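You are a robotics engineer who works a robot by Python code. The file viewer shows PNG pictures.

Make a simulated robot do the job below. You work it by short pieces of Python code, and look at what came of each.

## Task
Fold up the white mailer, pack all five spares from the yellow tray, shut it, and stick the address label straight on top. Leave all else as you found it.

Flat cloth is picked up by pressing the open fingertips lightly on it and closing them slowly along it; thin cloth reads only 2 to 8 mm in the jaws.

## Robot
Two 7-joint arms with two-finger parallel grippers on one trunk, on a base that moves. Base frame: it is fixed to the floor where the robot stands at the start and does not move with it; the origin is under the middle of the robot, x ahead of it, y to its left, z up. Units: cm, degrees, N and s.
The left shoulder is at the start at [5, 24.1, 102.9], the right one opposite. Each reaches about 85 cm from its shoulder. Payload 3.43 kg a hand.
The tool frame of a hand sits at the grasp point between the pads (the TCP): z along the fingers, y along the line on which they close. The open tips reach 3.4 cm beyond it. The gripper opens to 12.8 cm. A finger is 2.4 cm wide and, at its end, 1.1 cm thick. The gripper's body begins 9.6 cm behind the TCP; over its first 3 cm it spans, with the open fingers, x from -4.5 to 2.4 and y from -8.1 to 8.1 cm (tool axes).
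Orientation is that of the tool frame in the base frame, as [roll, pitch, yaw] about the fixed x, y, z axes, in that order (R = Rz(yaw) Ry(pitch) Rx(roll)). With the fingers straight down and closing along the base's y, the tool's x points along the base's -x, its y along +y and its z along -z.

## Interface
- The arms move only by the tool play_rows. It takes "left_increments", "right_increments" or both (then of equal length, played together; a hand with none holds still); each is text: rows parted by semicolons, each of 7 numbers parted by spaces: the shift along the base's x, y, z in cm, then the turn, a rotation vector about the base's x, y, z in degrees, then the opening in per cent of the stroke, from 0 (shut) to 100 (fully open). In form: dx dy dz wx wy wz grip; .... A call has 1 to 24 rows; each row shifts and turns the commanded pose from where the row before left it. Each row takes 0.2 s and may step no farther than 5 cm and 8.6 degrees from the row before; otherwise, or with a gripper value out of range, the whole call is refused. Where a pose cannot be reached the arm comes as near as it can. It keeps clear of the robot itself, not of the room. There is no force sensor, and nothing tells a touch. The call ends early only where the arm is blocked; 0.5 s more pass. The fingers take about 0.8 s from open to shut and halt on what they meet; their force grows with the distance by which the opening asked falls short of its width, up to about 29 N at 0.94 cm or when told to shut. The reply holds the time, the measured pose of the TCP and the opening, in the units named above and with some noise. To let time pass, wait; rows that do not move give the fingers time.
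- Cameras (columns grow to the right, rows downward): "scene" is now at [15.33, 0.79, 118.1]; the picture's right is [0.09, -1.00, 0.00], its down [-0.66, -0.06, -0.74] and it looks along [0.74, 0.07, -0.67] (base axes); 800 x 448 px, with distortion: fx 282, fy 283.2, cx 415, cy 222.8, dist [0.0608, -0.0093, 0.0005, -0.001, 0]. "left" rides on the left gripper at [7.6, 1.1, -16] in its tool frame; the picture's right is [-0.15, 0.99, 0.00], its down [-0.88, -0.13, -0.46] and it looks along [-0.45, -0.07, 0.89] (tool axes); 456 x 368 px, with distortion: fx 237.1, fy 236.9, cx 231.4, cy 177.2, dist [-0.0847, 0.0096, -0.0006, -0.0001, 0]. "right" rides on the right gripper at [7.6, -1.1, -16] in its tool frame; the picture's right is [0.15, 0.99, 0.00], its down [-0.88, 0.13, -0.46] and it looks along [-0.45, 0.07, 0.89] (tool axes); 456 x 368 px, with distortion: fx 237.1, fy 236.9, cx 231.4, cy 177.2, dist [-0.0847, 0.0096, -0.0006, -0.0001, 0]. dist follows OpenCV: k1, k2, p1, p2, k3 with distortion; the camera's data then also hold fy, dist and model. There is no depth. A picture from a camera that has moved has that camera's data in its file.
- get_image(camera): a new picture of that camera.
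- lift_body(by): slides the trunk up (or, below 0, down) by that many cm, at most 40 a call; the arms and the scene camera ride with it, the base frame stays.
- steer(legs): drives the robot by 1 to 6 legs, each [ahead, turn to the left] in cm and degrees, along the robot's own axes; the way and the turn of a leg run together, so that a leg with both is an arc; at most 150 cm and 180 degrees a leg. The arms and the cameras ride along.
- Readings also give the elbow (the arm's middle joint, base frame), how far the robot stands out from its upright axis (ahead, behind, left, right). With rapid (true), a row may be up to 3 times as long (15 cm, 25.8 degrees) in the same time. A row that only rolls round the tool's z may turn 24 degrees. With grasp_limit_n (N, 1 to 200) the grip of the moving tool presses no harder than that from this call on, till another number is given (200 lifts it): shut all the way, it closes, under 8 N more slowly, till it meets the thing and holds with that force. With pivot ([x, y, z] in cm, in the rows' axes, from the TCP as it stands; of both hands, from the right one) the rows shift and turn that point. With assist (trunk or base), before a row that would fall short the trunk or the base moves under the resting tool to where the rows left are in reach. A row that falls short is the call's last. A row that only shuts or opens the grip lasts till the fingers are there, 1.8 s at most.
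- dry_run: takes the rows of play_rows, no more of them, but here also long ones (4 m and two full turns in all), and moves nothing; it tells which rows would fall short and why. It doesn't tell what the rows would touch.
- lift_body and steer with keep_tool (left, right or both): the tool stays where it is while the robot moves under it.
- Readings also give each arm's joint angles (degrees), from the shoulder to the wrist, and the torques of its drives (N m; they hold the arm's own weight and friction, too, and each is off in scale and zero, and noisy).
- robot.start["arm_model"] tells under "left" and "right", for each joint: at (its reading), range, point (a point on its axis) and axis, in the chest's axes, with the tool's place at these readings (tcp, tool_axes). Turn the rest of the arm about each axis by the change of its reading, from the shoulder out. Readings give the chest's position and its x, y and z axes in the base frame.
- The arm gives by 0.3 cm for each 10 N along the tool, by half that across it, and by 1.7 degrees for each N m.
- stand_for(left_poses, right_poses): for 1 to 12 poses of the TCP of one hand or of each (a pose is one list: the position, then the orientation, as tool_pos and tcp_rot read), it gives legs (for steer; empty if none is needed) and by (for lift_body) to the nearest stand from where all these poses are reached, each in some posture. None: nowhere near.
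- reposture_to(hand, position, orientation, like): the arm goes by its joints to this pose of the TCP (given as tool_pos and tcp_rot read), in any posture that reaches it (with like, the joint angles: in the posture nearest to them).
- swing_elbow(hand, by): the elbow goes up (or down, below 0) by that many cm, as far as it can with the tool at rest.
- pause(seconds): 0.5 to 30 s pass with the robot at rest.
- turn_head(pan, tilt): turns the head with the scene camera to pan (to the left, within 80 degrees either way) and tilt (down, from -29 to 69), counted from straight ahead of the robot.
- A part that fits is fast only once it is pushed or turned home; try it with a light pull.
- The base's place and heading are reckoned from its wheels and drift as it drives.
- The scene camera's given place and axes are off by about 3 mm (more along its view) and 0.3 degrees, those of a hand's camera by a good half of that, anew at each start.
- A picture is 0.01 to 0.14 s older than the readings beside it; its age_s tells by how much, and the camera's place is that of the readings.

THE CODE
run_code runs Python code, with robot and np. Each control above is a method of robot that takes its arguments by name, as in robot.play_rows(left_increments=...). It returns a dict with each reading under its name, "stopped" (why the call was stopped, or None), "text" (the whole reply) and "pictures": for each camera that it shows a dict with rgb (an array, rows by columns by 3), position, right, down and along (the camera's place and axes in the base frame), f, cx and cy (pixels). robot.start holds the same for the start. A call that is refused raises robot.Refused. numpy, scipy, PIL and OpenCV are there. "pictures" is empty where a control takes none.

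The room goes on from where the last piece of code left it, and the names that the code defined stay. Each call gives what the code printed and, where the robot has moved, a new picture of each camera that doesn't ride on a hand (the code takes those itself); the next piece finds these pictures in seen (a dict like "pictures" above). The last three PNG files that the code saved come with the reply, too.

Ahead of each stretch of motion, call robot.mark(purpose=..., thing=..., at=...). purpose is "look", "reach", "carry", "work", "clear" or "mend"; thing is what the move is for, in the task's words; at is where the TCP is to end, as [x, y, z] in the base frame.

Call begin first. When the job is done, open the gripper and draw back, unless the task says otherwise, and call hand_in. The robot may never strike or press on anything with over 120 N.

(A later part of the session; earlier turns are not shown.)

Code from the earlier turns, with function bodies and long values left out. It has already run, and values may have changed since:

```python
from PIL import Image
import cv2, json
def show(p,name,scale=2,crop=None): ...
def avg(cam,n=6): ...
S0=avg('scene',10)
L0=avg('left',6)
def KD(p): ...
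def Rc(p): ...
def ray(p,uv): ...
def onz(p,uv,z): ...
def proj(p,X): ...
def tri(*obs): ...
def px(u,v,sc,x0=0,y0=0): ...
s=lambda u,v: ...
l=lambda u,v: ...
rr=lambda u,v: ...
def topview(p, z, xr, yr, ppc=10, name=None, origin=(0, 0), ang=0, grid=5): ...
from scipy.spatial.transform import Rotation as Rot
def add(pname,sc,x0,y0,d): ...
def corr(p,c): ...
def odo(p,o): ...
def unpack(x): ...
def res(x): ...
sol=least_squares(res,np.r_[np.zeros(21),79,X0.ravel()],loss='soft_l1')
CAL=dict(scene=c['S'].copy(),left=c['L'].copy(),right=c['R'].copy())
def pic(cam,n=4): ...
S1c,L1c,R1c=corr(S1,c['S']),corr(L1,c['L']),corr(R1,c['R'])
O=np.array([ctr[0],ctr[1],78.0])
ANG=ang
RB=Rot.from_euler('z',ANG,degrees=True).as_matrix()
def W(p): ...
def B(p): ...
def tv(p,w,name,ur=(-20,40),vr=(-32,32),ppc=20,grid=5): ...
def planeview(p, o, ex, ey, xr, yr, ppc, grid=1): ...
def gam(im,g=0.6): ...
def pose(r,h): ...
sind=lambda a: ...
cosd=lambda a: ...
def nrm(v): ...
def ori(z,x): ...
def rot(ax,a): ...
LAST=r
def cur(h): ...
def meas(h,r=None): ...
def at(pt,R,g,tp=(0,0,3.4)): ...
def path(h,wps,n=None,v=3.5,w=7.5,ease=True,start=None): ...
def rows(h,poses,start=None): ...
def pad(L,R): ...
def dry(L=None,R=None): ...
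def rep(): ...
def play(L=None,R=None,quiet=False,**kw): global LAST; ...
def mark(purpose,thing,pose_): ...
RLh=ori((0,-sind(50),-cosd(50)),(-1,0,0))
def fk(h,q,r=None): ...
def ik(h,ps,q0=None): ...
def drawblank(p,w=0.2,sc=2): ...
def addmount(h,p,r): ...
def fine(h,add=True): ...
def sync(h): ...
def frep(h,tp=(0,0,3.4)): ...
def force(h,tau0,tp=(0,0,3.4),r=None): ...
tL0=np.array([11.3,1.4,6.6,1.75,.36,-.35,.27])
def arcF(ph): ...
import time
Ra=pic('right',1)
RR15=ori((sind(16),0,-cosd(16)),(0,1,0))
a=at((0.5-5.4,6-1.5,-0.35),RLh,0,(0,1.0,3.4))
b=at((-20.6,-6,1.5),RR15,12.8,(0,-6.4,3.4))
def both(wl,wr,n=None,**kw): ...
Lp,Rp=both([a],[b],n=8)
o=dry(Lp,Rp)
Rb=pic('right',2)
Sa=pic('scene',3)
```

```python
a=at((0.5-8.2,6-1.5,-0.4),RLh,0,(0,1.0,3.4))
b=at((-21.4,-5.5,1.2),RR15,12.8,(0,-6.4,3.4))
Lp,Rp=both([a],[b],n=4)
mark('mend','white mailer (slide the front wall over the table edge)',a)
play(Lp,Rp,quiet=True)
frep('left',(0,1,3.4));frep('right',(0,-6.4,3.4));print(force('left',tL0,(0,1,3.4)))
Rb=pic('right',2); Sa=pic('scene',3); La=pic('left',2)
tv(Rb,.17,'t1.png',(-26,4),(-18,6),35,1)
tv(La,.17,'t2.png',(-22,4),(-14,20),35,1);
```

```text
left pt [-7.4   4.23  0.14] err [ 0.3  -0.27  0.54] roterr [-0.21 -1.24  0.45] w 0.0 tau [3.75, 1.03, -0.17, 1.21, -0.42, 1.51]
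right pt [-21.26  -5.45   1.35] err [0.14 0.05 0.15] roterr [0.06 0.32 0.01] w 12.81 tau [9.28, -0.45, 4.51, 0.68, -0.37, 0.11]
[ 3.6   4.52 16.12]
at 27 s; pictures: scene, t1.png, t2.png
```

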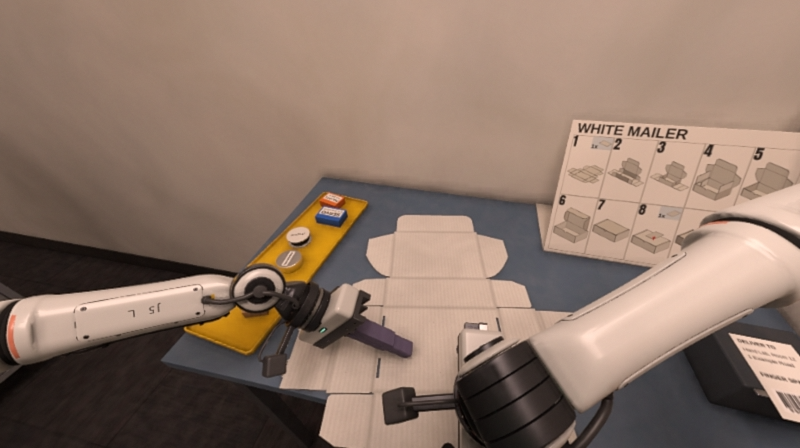

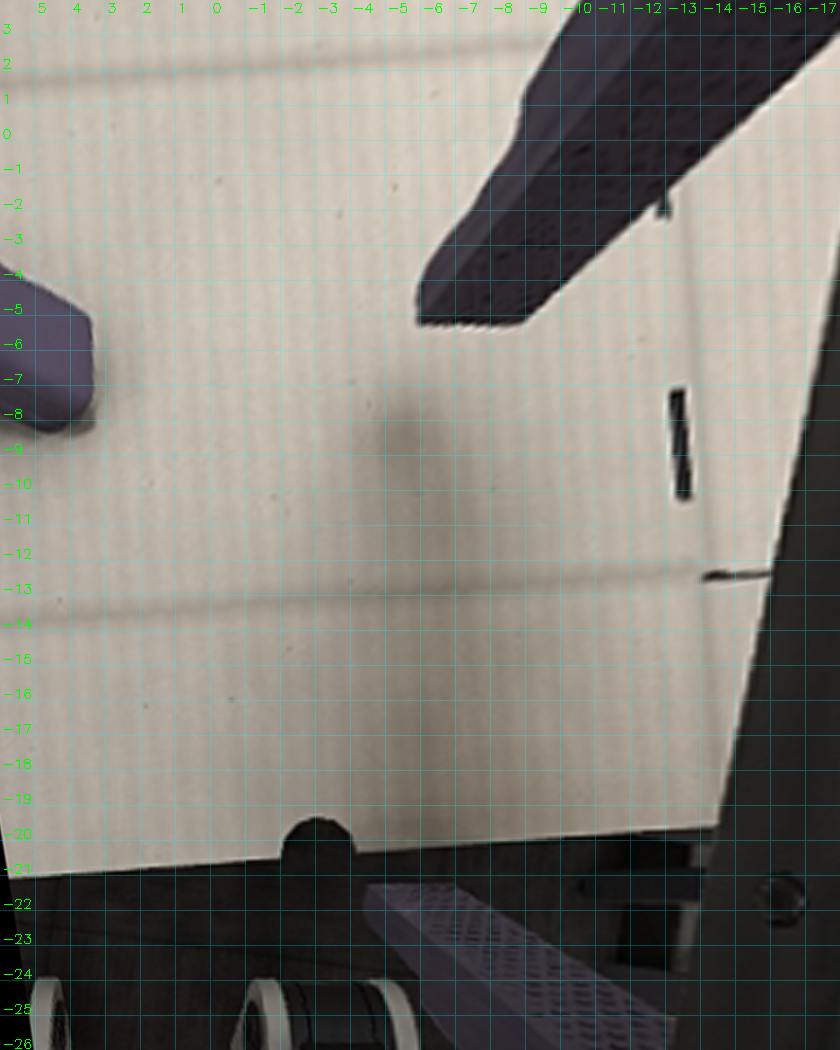

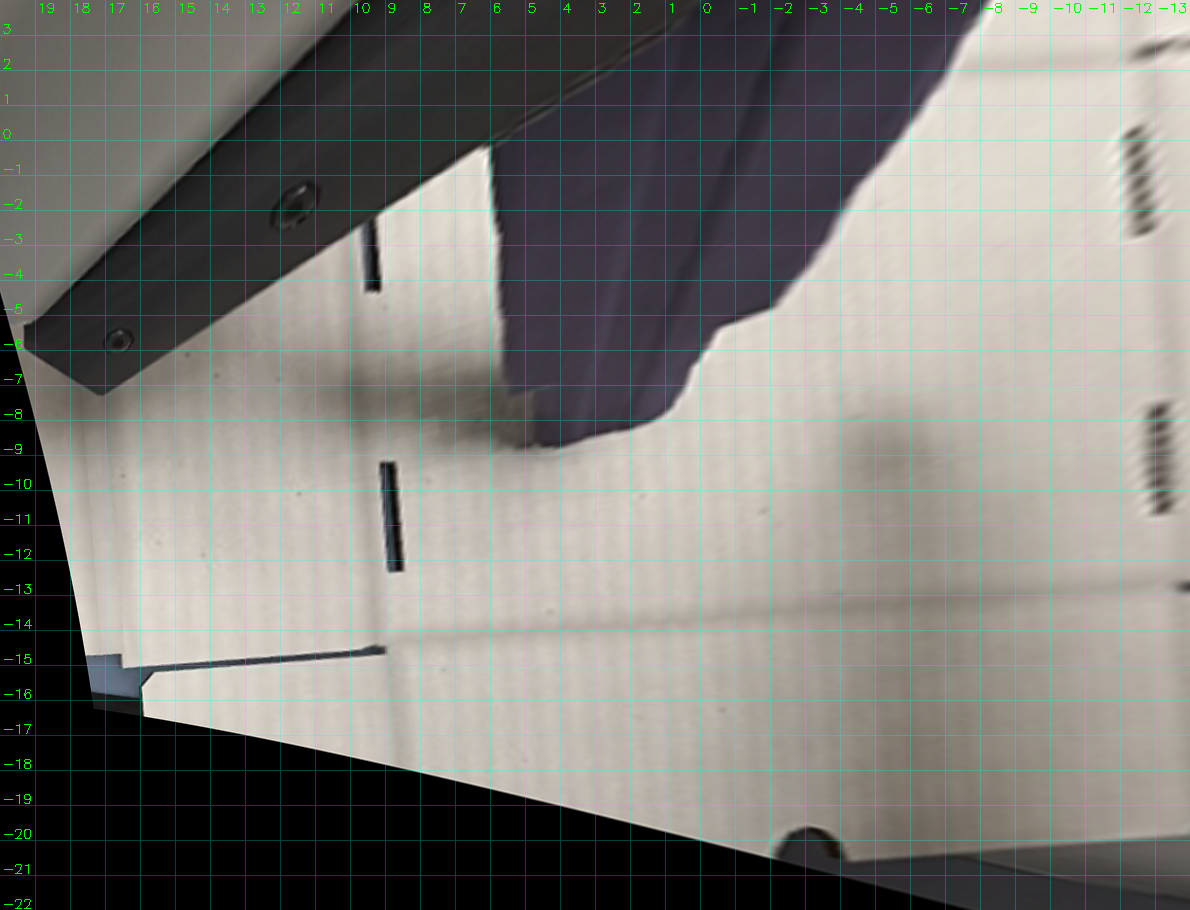

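```python
O0,ANG0,RB0=O.copy(),ANG,RB.copy()
def setframe(du,dv,da):
    global O,ANG,RB
    O=W([du,dv,0]); ANG=ANG+da; RB=Rot.from_euler('z',ANG,degrees=True).as_matrix()
def W0(p): return O0+np.array(p,float)@RB0.T
setframe(-5.6,-2.02,4.15)
# ---- model of the blank: panel -> (parent, hinge point, hinge axis, outline)
PAN={'base':(None,None,None,[(-7.65,-11.7),(-7.65,11.7),(7.65,11.7),(7.65,-11.7)]),
 'F':('base',(-7.65,0),(0,1),[(-7.65,-11.55),(-14.9,-11.55),(-14.9,-1.05),(-14.2,-.8),(-13.85,0),(-14.2,.8),(-14.9,1.05),(-14.9,11.55),(-7.65,11.55)]),
 'K':('base',(7.65,0),(0,-1),[(7.65,-11.55),(15,-11.55),(15,11.55),(7.65,11.55)]),
 'lid':('K',(15,0),(0,-1),[(15,-10.65),(29.8,-10.65),(29.8,10.65),(15,10.65)]),
 'T':('lid',(29.8,0),(0,-1),[(29.8,-10.3),(35,-10.25),(36.2,-9.7),(36.7,-8.5),(36.7,8.5),(36.2,9.7),(35,10.25),(29.8,10.3)])}
for sn,sg in(('L',1),('R',-1)):
    m=lambda L:[(u,sg*v) for u,v in L]
    PAN['eF'+sn]=('F',(0,sg*11.55),(sg,0),m([(-7.95,11.55),(-8.05,18.5),(-8.4,18.8),(-13.1,18.8),(-14.45,16.3),(-14.75,11.55)]))
    PAN['eK'+sn]=('K',(0,sg*11.55),(sg,0),m([(7.95,11.55),(8.05,18.5),(8.4,18.8),(13.25,18.8),(14.5,16.3),(14.8,11.55)]))
    PAN['S'+sn]=('base',(0,sg*11.7),(sg,0),m([(-7.65,11.7),(-7.8,19.15),(7.8,19.15),(7.65,11.7)]))
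    PAN['P'+sn]=('S'+sn,(0,sg*19.15),(sg,0),m([(-7.35,19.15),(-7.35,19.8),(7.35,19.8),(7.35,19.15)]))
    PAN['I'+sn]=('P'+sn,(0,sg*19.8),(sg,0),m([(-7.35,19.8),(-7.05,26.95),(7.05,26.95),(7.35,19.8)]))
    PAN['D'+sn]=('lid',(0,sg*10.65),(sg,0),m([(15.1,10.65),(15.4,12),(16.4,13.5),(18,15),(20,16.4),(21.7,17.15),(27,17.15),(29.2,10.65)]))
ST={k:0. for k in PAN}
def xf(k,st):
    par,hp,ax,_=PAN[k]
    if par is None: return st.get('R0',np.eye(3)),st.get('t0',np.zeros(3))
    R,t=xf(par,st); hp=np.array([*hp,.12]); Ri=rot((*ax,0),st.get(k,0))
    return R@Ri,t+R@(hp-Ri@hp)
def pt(k,uv,st,w=.15):
    R,t=xf(k,st); return R@np.array([*uv,w])+t
def poly(k,st): return np.array([pt(k,uv,st) for uv in PAN[k][3]])
def overlay(p,st=None,sc=2,keys=None,col=(255,0,0),crop=None,im=None):
    st={**ST,**(st or {})}
    if im is None: im=cv2.resize(p['rgb'],None,fx=sc,fy=sc,interpolation=cv2.INTER_CUBIC)
    ov=im.copy()
    for k in keys or PAN:
        Q=poly(k,st)
        for a,b in zip(Q,np.roll(Q,-1,0)):
            X=W(a+np.linspace(0,1,12)[:,None]*(b-a)); c_=(X-p['position'])@Rc(p).T
            ok=(c_[:,2]>1)&(np.hypot(c_[:,0],c_[:,1])<1.9*c_[:,2])
            if ok.sum()>1: cv2.polylines(ov,[np.round(((proj(p,X[ok])+.5)*sc-.5)*16).astype(np.int32)],False,col,1,cv2.LINE_AA,4)
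    im=cv2.addWeighted(im,.35,ov,.65,0)
    if crop: im=im[crop[1]*sc:crop[3]*sc,crop[0]*sc:crop[2]*sc]
    return im
def sv(im,n): Image.fromarray(im).save(n)
zt=RR15[:,2]; tpF=(0,-6.4,3.4); vF=-3.3
def EF(ph): return np.array([-7.65-7.25*cosd(ph),vF,7.25*sind(ph)])
def tipF(ph,r): return np.array([-7.65-r*cosd(ph)-.1,vF,r*sind(ph)+.1])
down=[at(EF(0)+[-.3,0,0]+zt*d,RR15,12.8,tpF) for d in(-.3,2.7)]
Rp=path('right',down,v=1.5)
Rp+=[at(EF(ph)+[du,0,0]+zt*2.7,RR15,12.8,tpF) for ph,du in((2,-.1),(8,-.08),(16,-.05),(25,0),(35,0),(46,0),(57,0))]
Rp+=[at(tipF(ph,4.8),RR15,12.8,tpF) for ph in(70,85,100,110,115,115,100,85,70)]
o=dry(None,Rp); print(len(Rp)); assert 'every row' in o['text']
mark('work','white mailer (fold up the front wall)',Rp[-5])
play(None,Rp[:-4],quiet=True)
Ra=pic('right',2);La=pic('left',2)
sv(overlay(Ra,dict(F=115)),'r.png');sv(overlay(La,dict(F=115)),'l.png')
frep('right',tpF);frep('left',(0,1,3.4))
```

```text
every row is in reach
20
right pt [-5.71 -3.41  4.78] err [ 0.01 -0.11  0.33] roterr [-0.1   0.93  0.22] w 12.81 tau [12.11, 0.71, 6.08, -2.46, -1.37, -0.17]
left pt [-1.31  6.33  0.14] err [ 0.32 -0.33  0.54] roterr [-0.28 -1.18  0.51] w 0.0 tau [3.35, 1.81, -0.35, 1.46, -0.34, 1.65]
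at 31 s; pictures: scene, r.png, l.png
```

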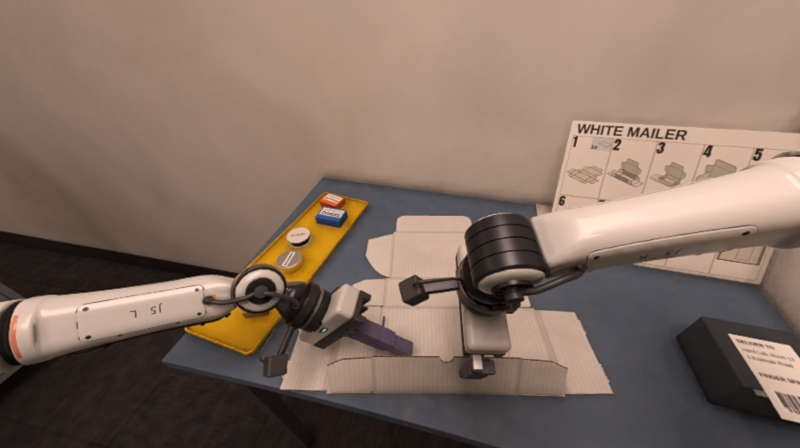

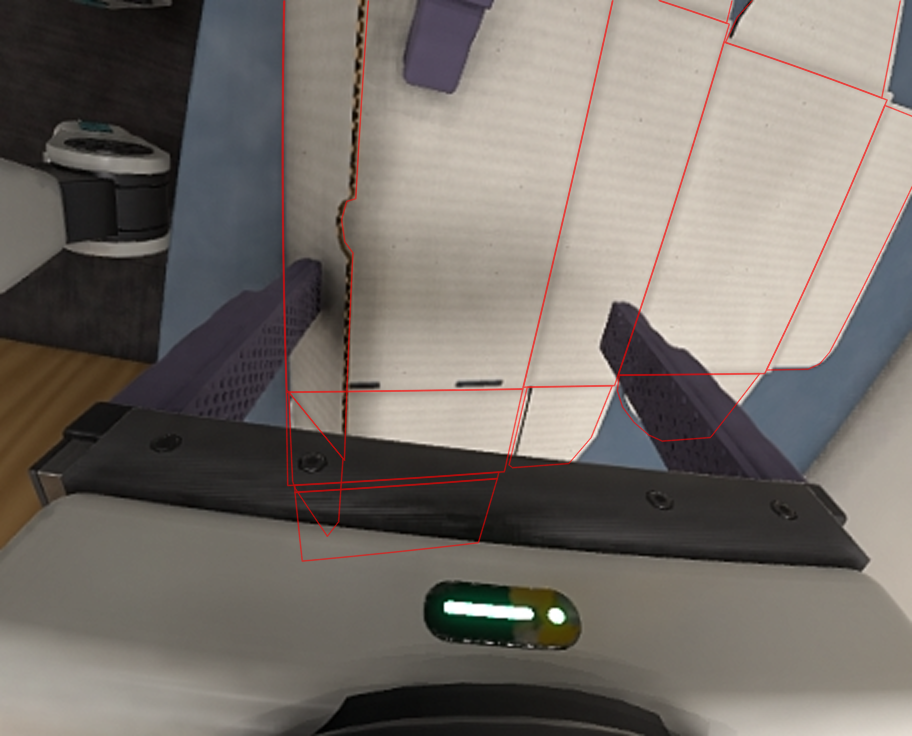

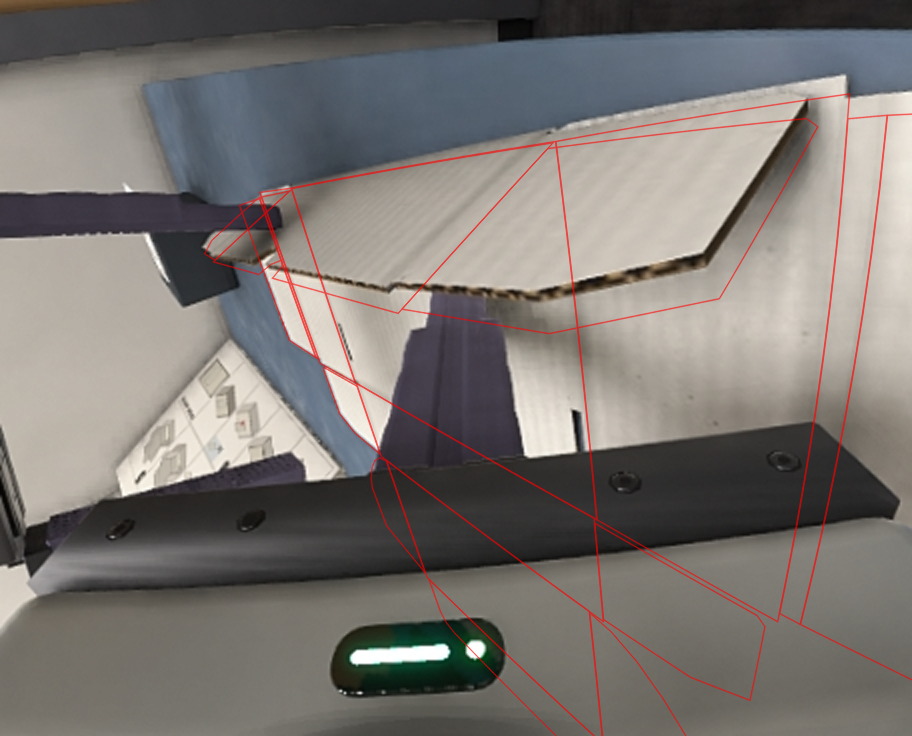

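```python
tRf=np.array(LAST['right_joint torques'])
mark('work','white mailer (let the front wall spring back)',Rp[-1])
play(None,Rp[-3:],quiet=True)
Ra=pic('right',2);La=pic('left',2)
frep('right',tpF);print(force('right',tRf,tpF))
def multi(p,key,angs,keys,st=None,sc=2):
    im=None
    for a_,col in zip(angs,[(255,0,0),(0,200,0),(0,0,255),(255,0,255),(255,160,0)]): im=overlay(p,{**(st or {}),key:a_},sc,keys,col,im=im)
    return im
sv(multi(Ra,'F',(70,80,90,100),['F','base']),'r.png');sv(multi(La,'F',(70,80,90,100),['F','eFL']),'l.png')
```

```text
right pt [-9.41 -3.41  4.83] err [-0.02 -0.11  0.22] roterr [-0.    0.11  0.11] w 12.81 tau [10.5, -0.52, 5.41, -0.59, -0.39, 0.11]
[4.23 1.03 0.29]
at 32 s; pictures: scene, r.png, l.png
```

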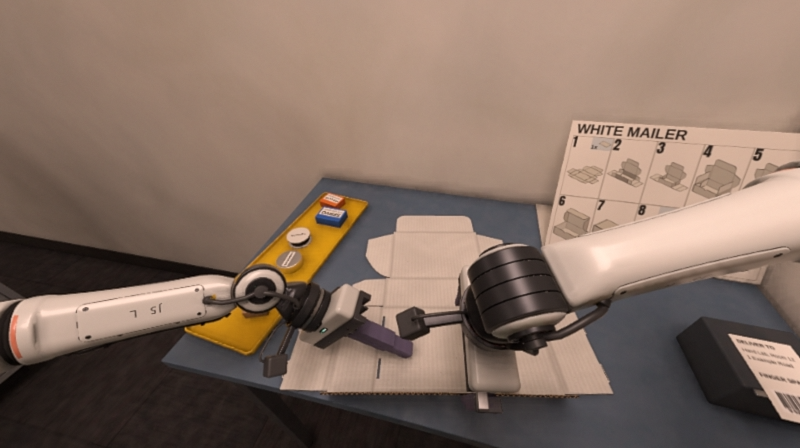

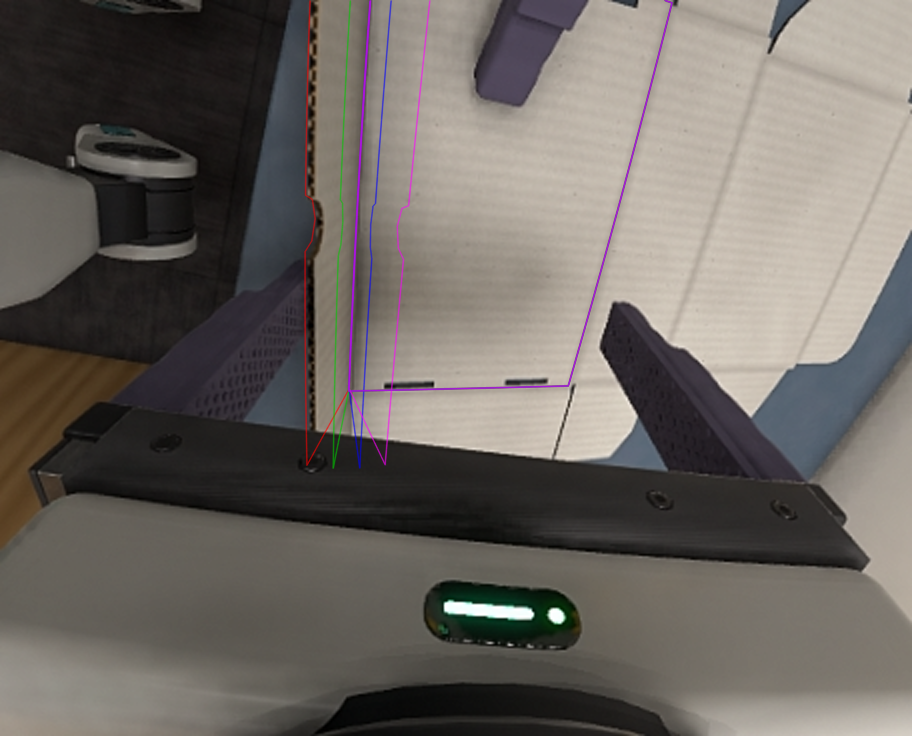

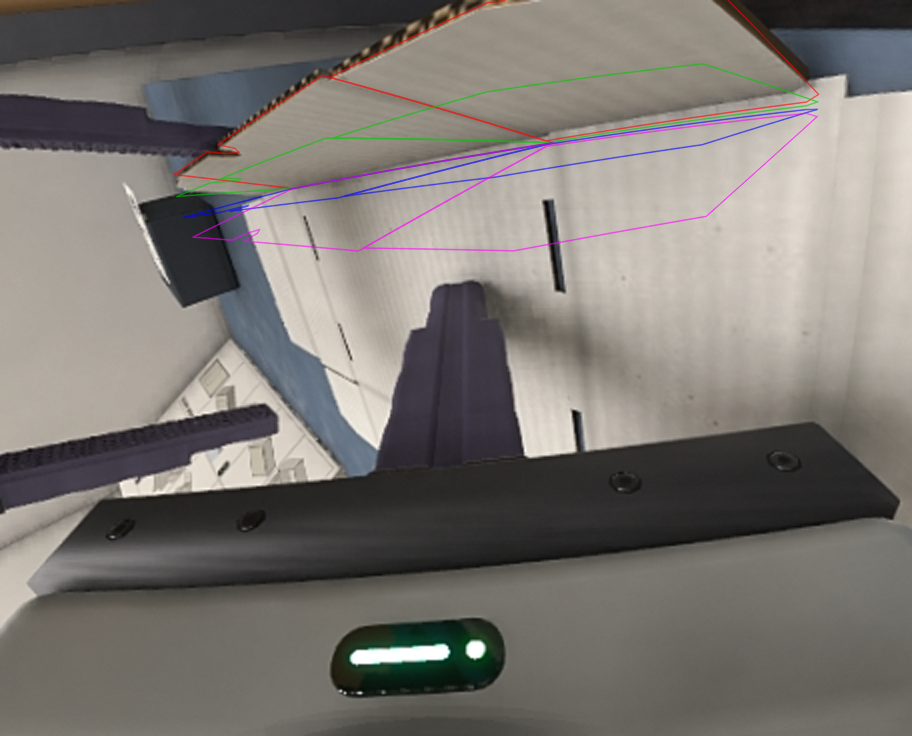

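```python
Rp=[at([-10.4,vF,4.2],RR15,12.8,tpF),at([-11.6,vF,3.6],RR15,12.8,tpF)]
mark('work','white mailer (let the front wall spring back)',Rp[-1])
tRf=np.array(LAST['right_joint torques'])
play(None,Rp,quiet=True)
Ra=pic('right',2);La=pic('left',2)
frep('right',tpF);print(force('right',tRf,tpF))
sv(multi(Ra,'F',(40,50,60,70),['F','base']),'r.png');sv(multi(La,'F',(40,50,60,70),['F','eFL']),'l.png')
```

```text
right pt [-11.41  -3.48   3.76] err [ 0.19 -0.18  0.16] roterr [-0.08 -0.01  0.05] w 12.81 tau [9.86, -0.17, 5.23, -0.69, -0.23, 0.04]
[0.28 0.04 1.31]
at 32 s; pictures: scene, r.png, l.png
```

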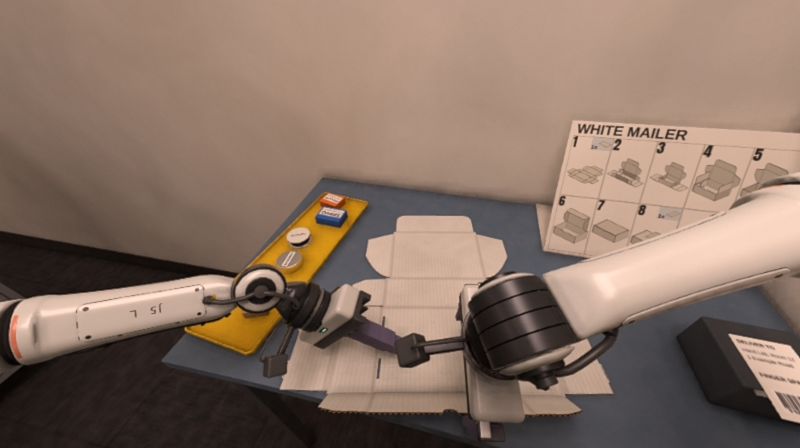

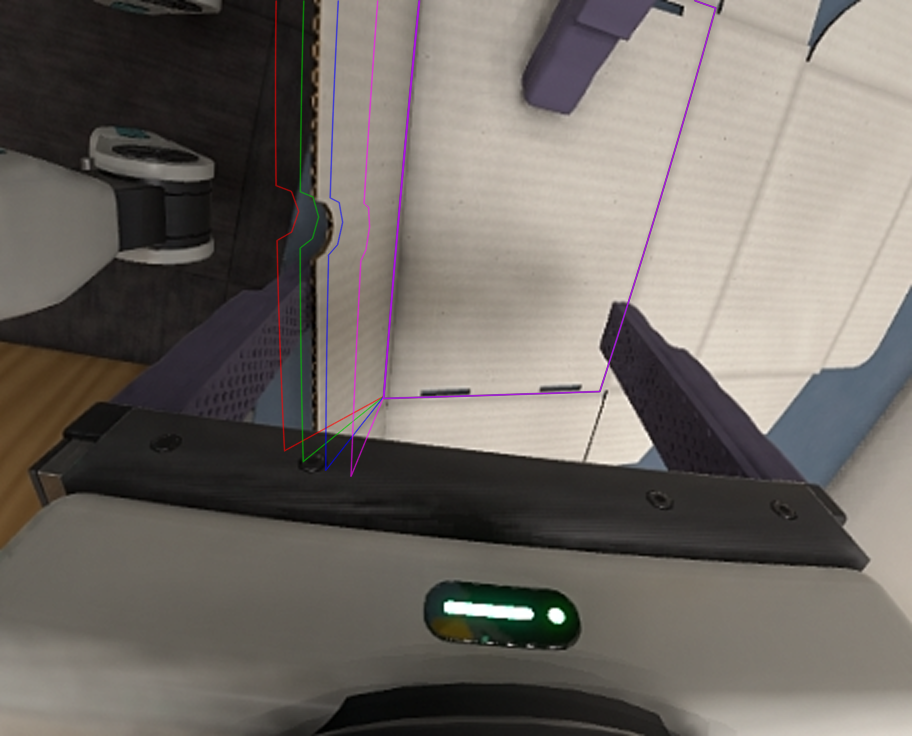

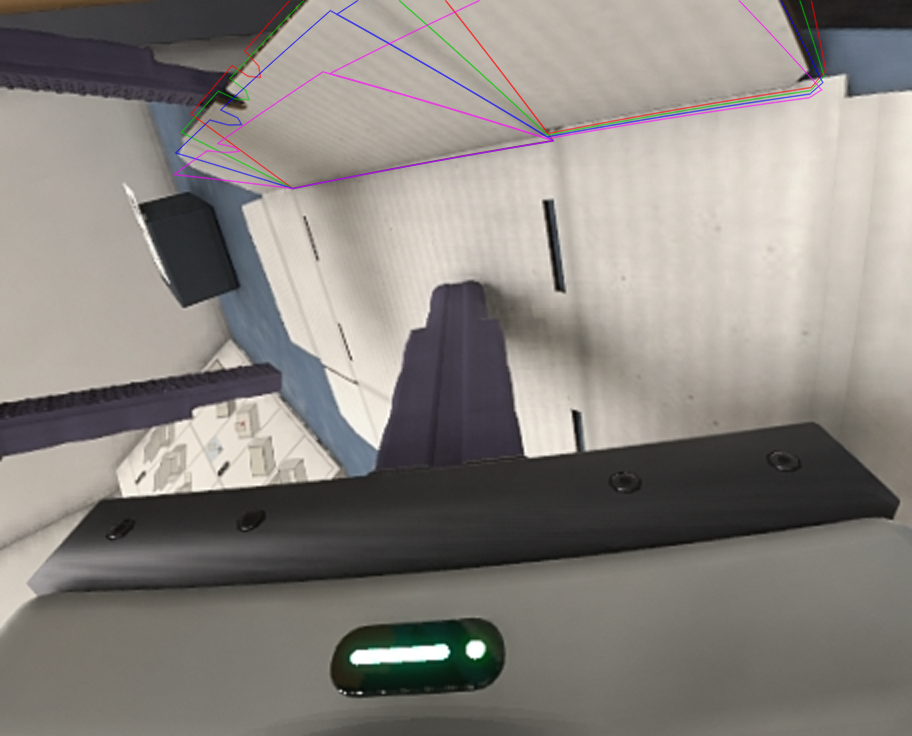

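```python
Rp=[at([-12.8,vF,2.6],RR15,12.8,tpF),at([-14.0,vF,1.6],RR15,12.8,tpF)]
mark('work','white mailer (let the front wall spring back)',Rp[-1])
tRf=np.array(LAST['right_joint torques'])
play(None,Rp,quiet=True)
Ra=pic('right',1);time.sleep(1.5);Rb=pic('right',1)
frep('right',tpF);print(force('right',tRf,tpF))
sv(multi(Ra,'F',(20,30,40,50),['F','base']),'r.png');sv(multi(Rb,'F',(20,30,40,50),['F','base']),'l.png')
```

```text
right pt [-13.95  -3.38   1.89] err [ 0.05 -0.08  0.29] roterr [-0.05  0.09 -0.02] w 12.81 tau [9.84, -0.03, 5.34, 0.44, -0.21, 0.11]
[ 1.02  0.55 -2.04]
at 33 s; pictures: scene, r.png, l.png
```

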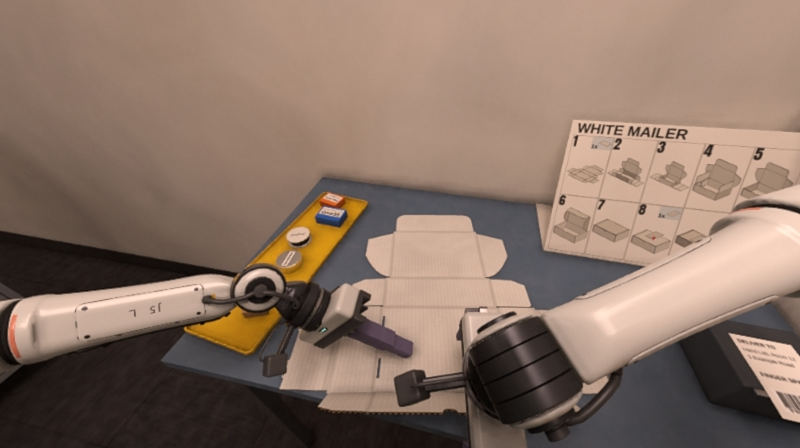

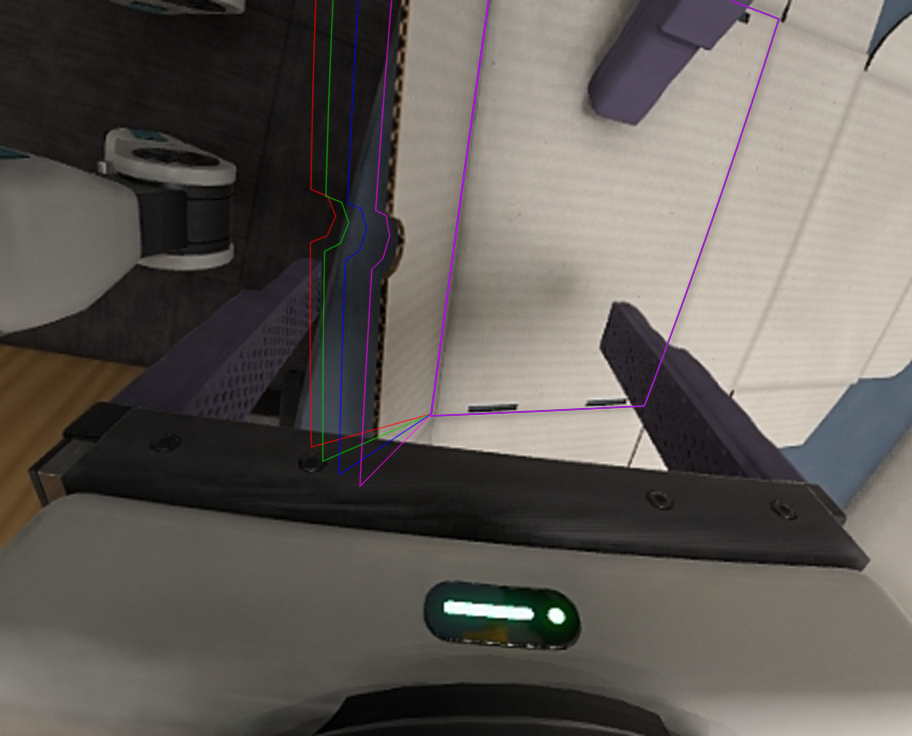

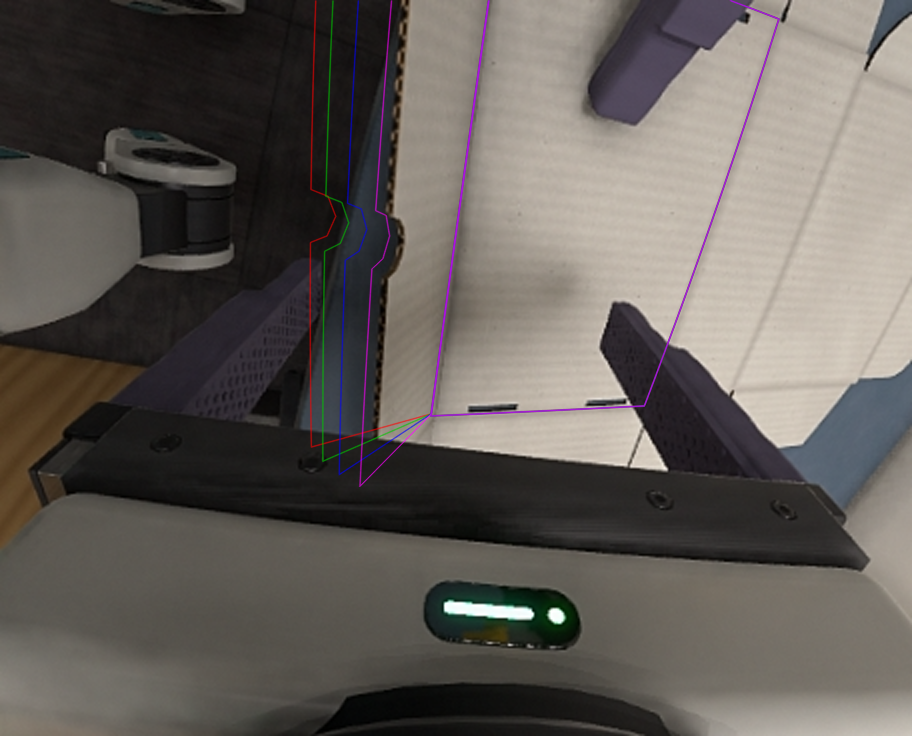

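```python
tpH=(0,1.0,3.4)
Lp=path('left',[at((-1.2,6.4,1.0),RLh,0,tpH),at((2.8,6.3,1.2),RLh,0,tpH)],v=2,ease=False)
Lp+=[at((3.0,6.3,w),RLh,0,tpH) for w in(.4,-.1,-.35,-.35)]
def tipF(ph,r): return np.array([-7.65-r*cosd(ph)-.15*sind(ph),vF,r*sind(ph)-.15*cosd(ph)])
n=len(Lp)
Rp=path('right',[at([-11.9,vF,3.9],RR15,12.8,tpF)],n=n)
Rp+=[at(tipF(ph,5.3),RR15,12.8,tpF) for ph in(68,85,102,118,132,144,152,152,152)]
o=dry(Lp,Rp); assert 'every row' in o['text']
mark('work','white mailer (crease the front wall)',Rp[-1])
play(Lp,Rp,quiet=True)
Ra=pic('right',1);La=pic('left',1)
frep('right',tpF);frep('left',tpH)
sv(multi(Ra,'F',(140,150,160),['F','base']),'r.png');sv(multi(La,'F',(140,150,160),['F','eFL']),'l.png')
Rp=[at(tipF(ph,5.3),RR15,12.8,tpF) for ph in(140,120,100,80,68)]
play(None,Rp,quiet=True)
Rb=pic('right',1)
sv(multi(Rb,'F',(70,80,90,100),['F','base']),'r2.png')
```

```text
every row is in reach
right pt [-3.23 -3.33  3.38] err [-0.19 -0.03  0.76] roterr [0.18 1.63 0.23] w 12.81 tau [10.17, -0.23, 3.6, -2.88, -1.8, -0.33]
left pt [3.12 5.86 0.29] err [ 0.12 -0.44  0.64] roterr [-0.36 -0.81 -0.03] w 0.0 tau [6.34, 2.91, 2.32, 0.06, -0.7, 0.53]
at 39 s; pictures: scene, r.png, l.png, r2.png
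```

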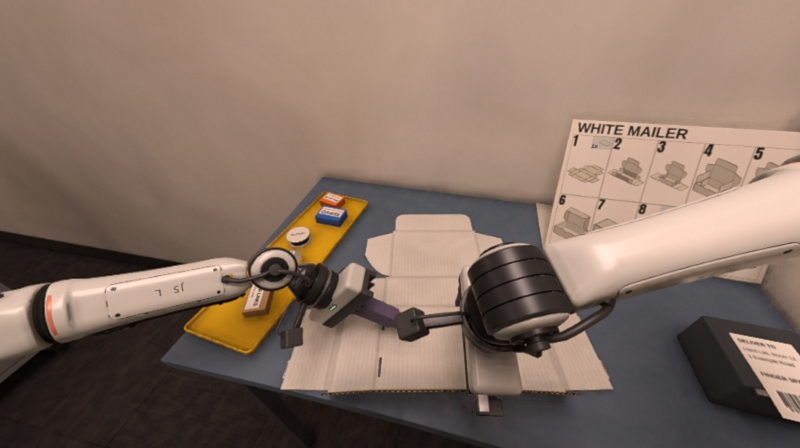

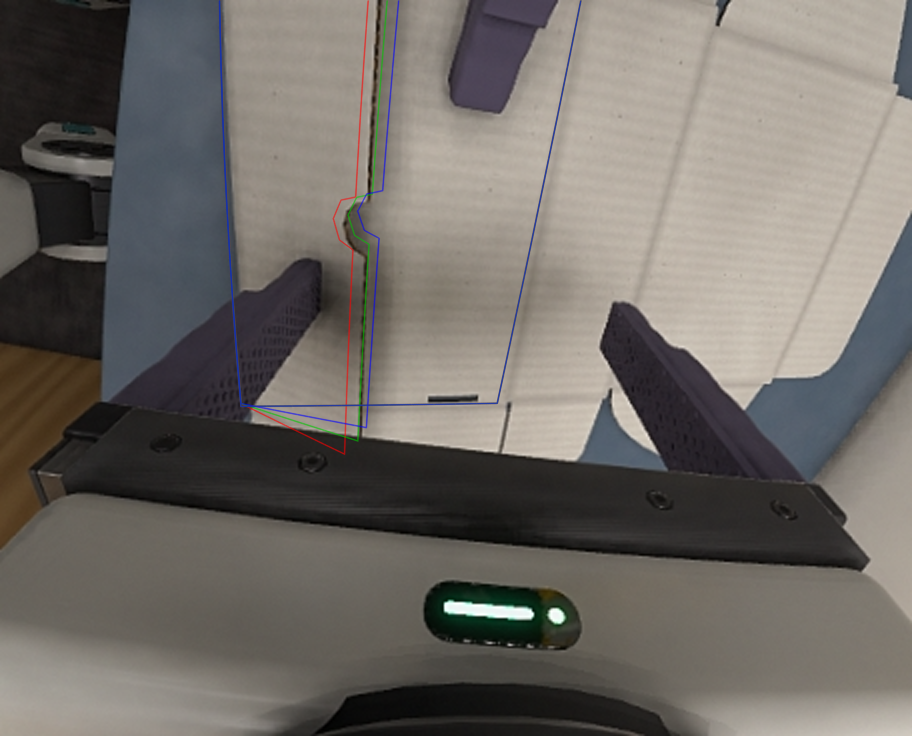

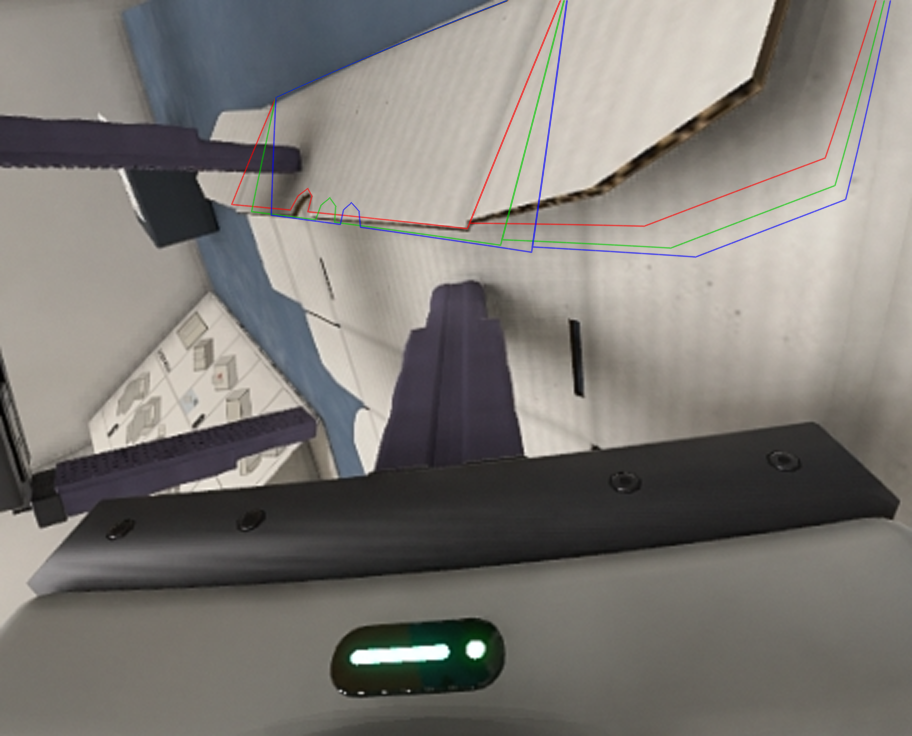

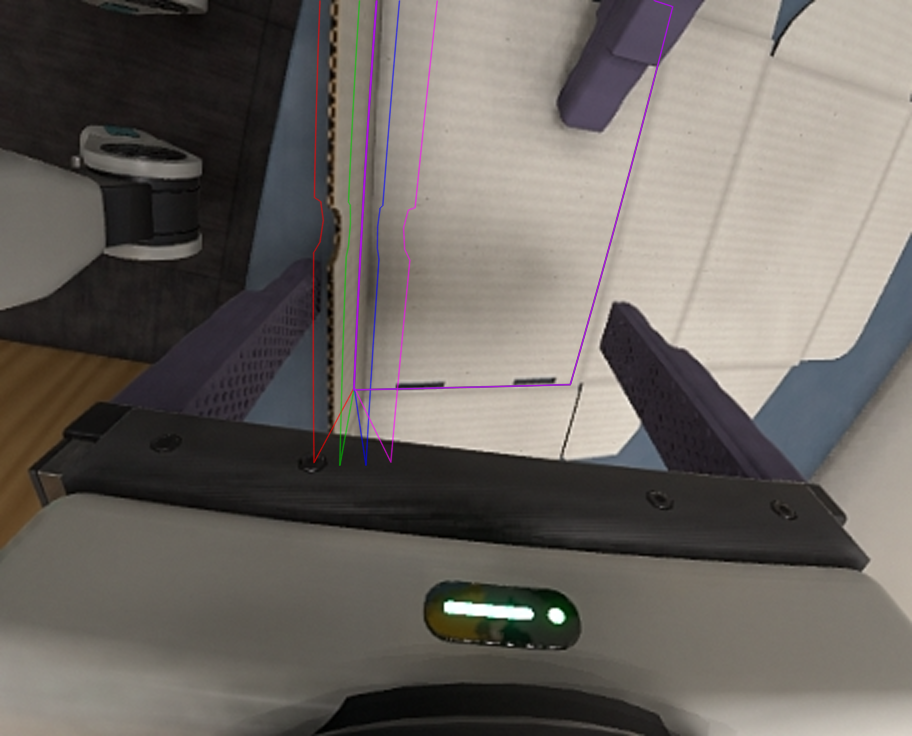

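```python
Sb=pic('scene',3); Lb=pic('left',2)
setframe(.5,0,0)
tv(Sb,.15,'t1.png',(-16,40),(-30,30),20,5)
a=overlay(La,dict(F=138),2);b=overlay(Lb,dict(F=71),2)
sv(np.vstack([a,b]),'l.png')
sv(overlay(Sb,dict(F=71),4,crop=(260,190,640,430)),'s.png')
```

```text
at 39 s; pictures: t1.png, l.png, s.png
```

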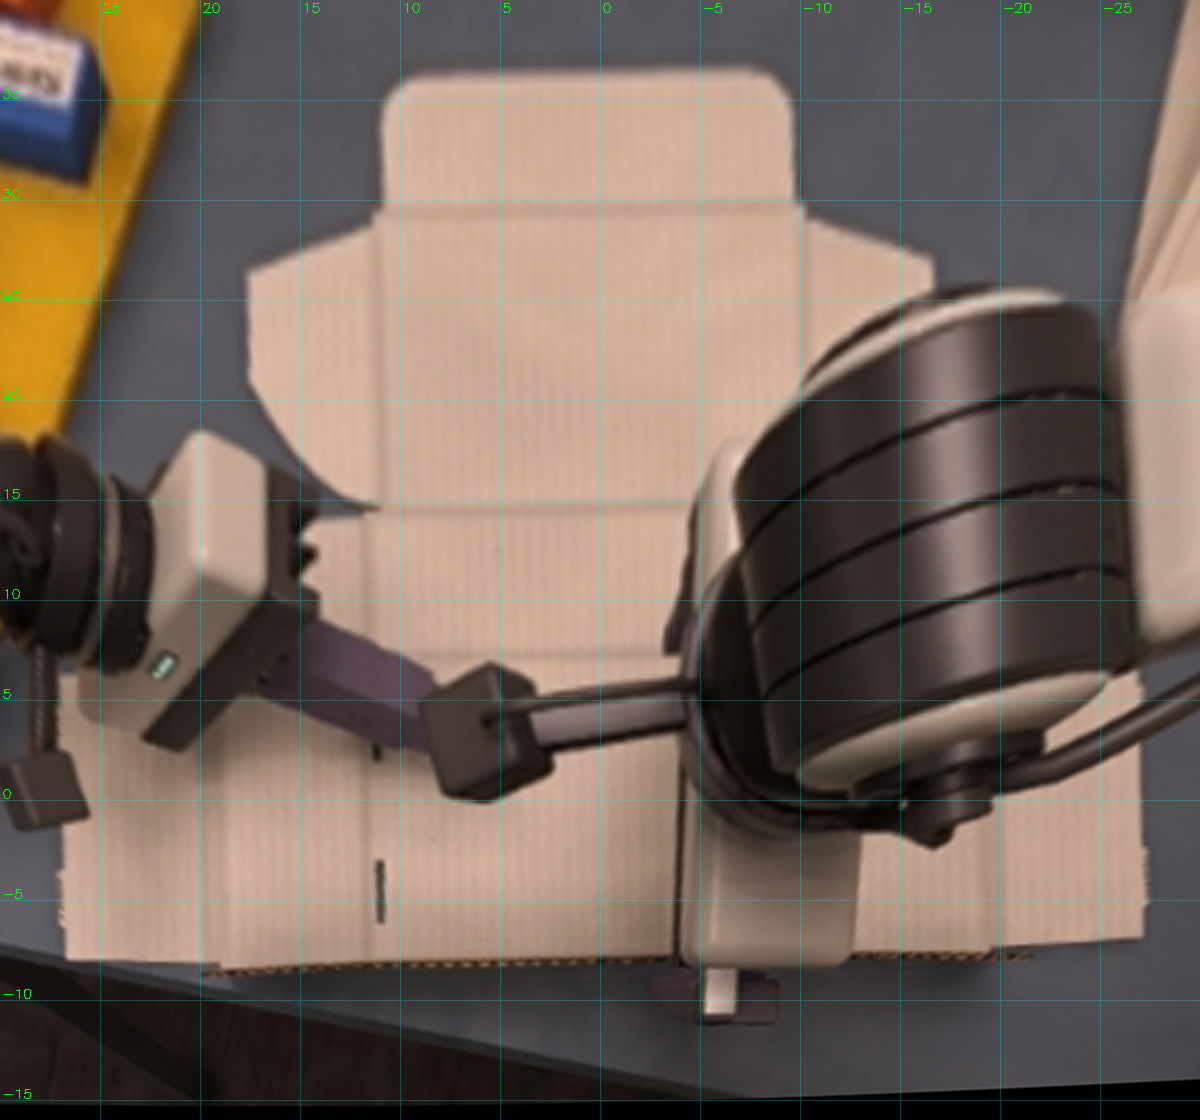

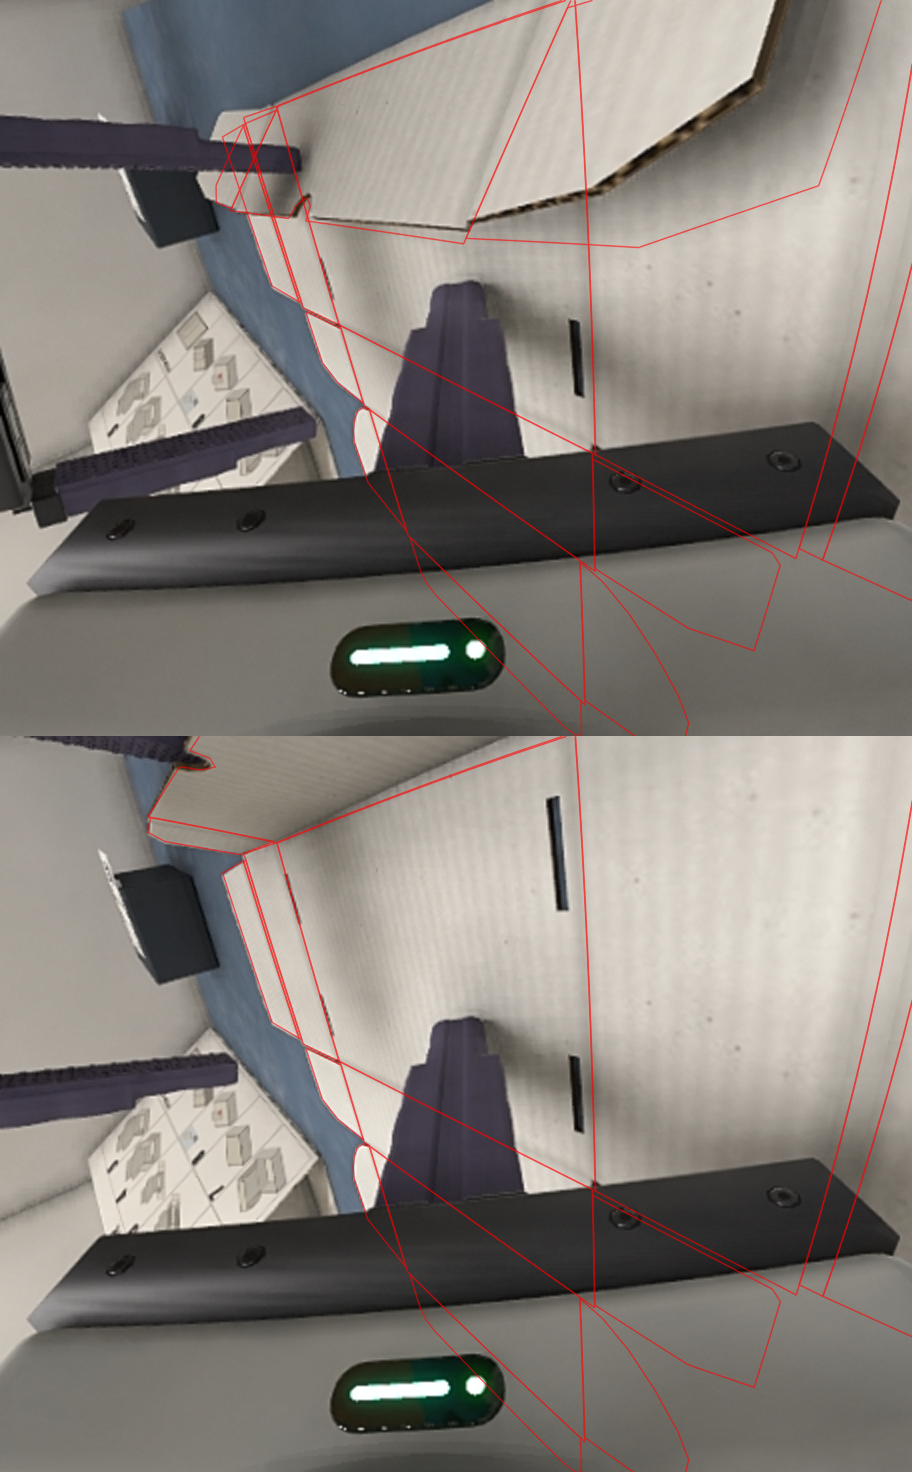

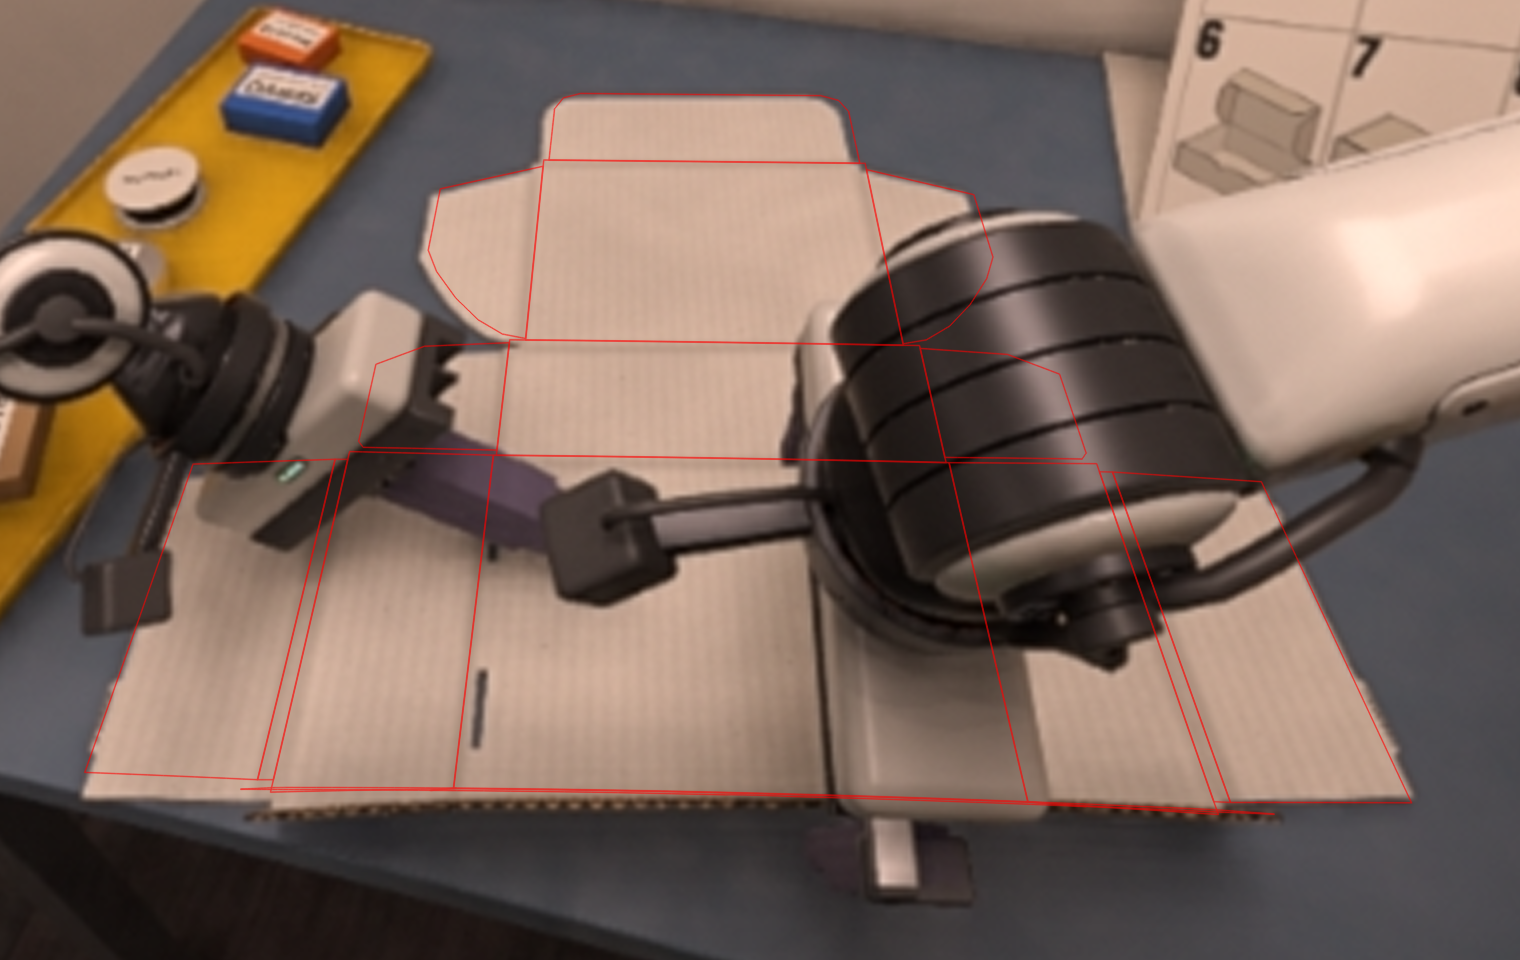

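```python
setframe(-0.25,0,1.0)
ST['F']=71
S0c=odo(corr(S0,CAL['scene']),o_:=unpack(sol.x)[1]); L0c=odo(corr(L0,CAL['left']),o_)
def crop(p,box,sc): 
    return cv2.resize(p['rgb'][box[1]:box[3],box[0]:box[2]],None,fx=sc,fy=sc,interpolation=cv2.INTER_CUBIC)
S2=pic('scene',6)
sv(crop(S2,(220,185,380,330),8),'a.png')
sv(np.hstack([crop(R1c,(370,120,456,240),8),crop(L1c,(280,120,366,240),8)]),'b.png')
sv(np.hstack([crop(S0c,(30,160,220,330),6)]),'c.png')
```

```text
at 39 s; pictures: a.png, b.png, c.png
```

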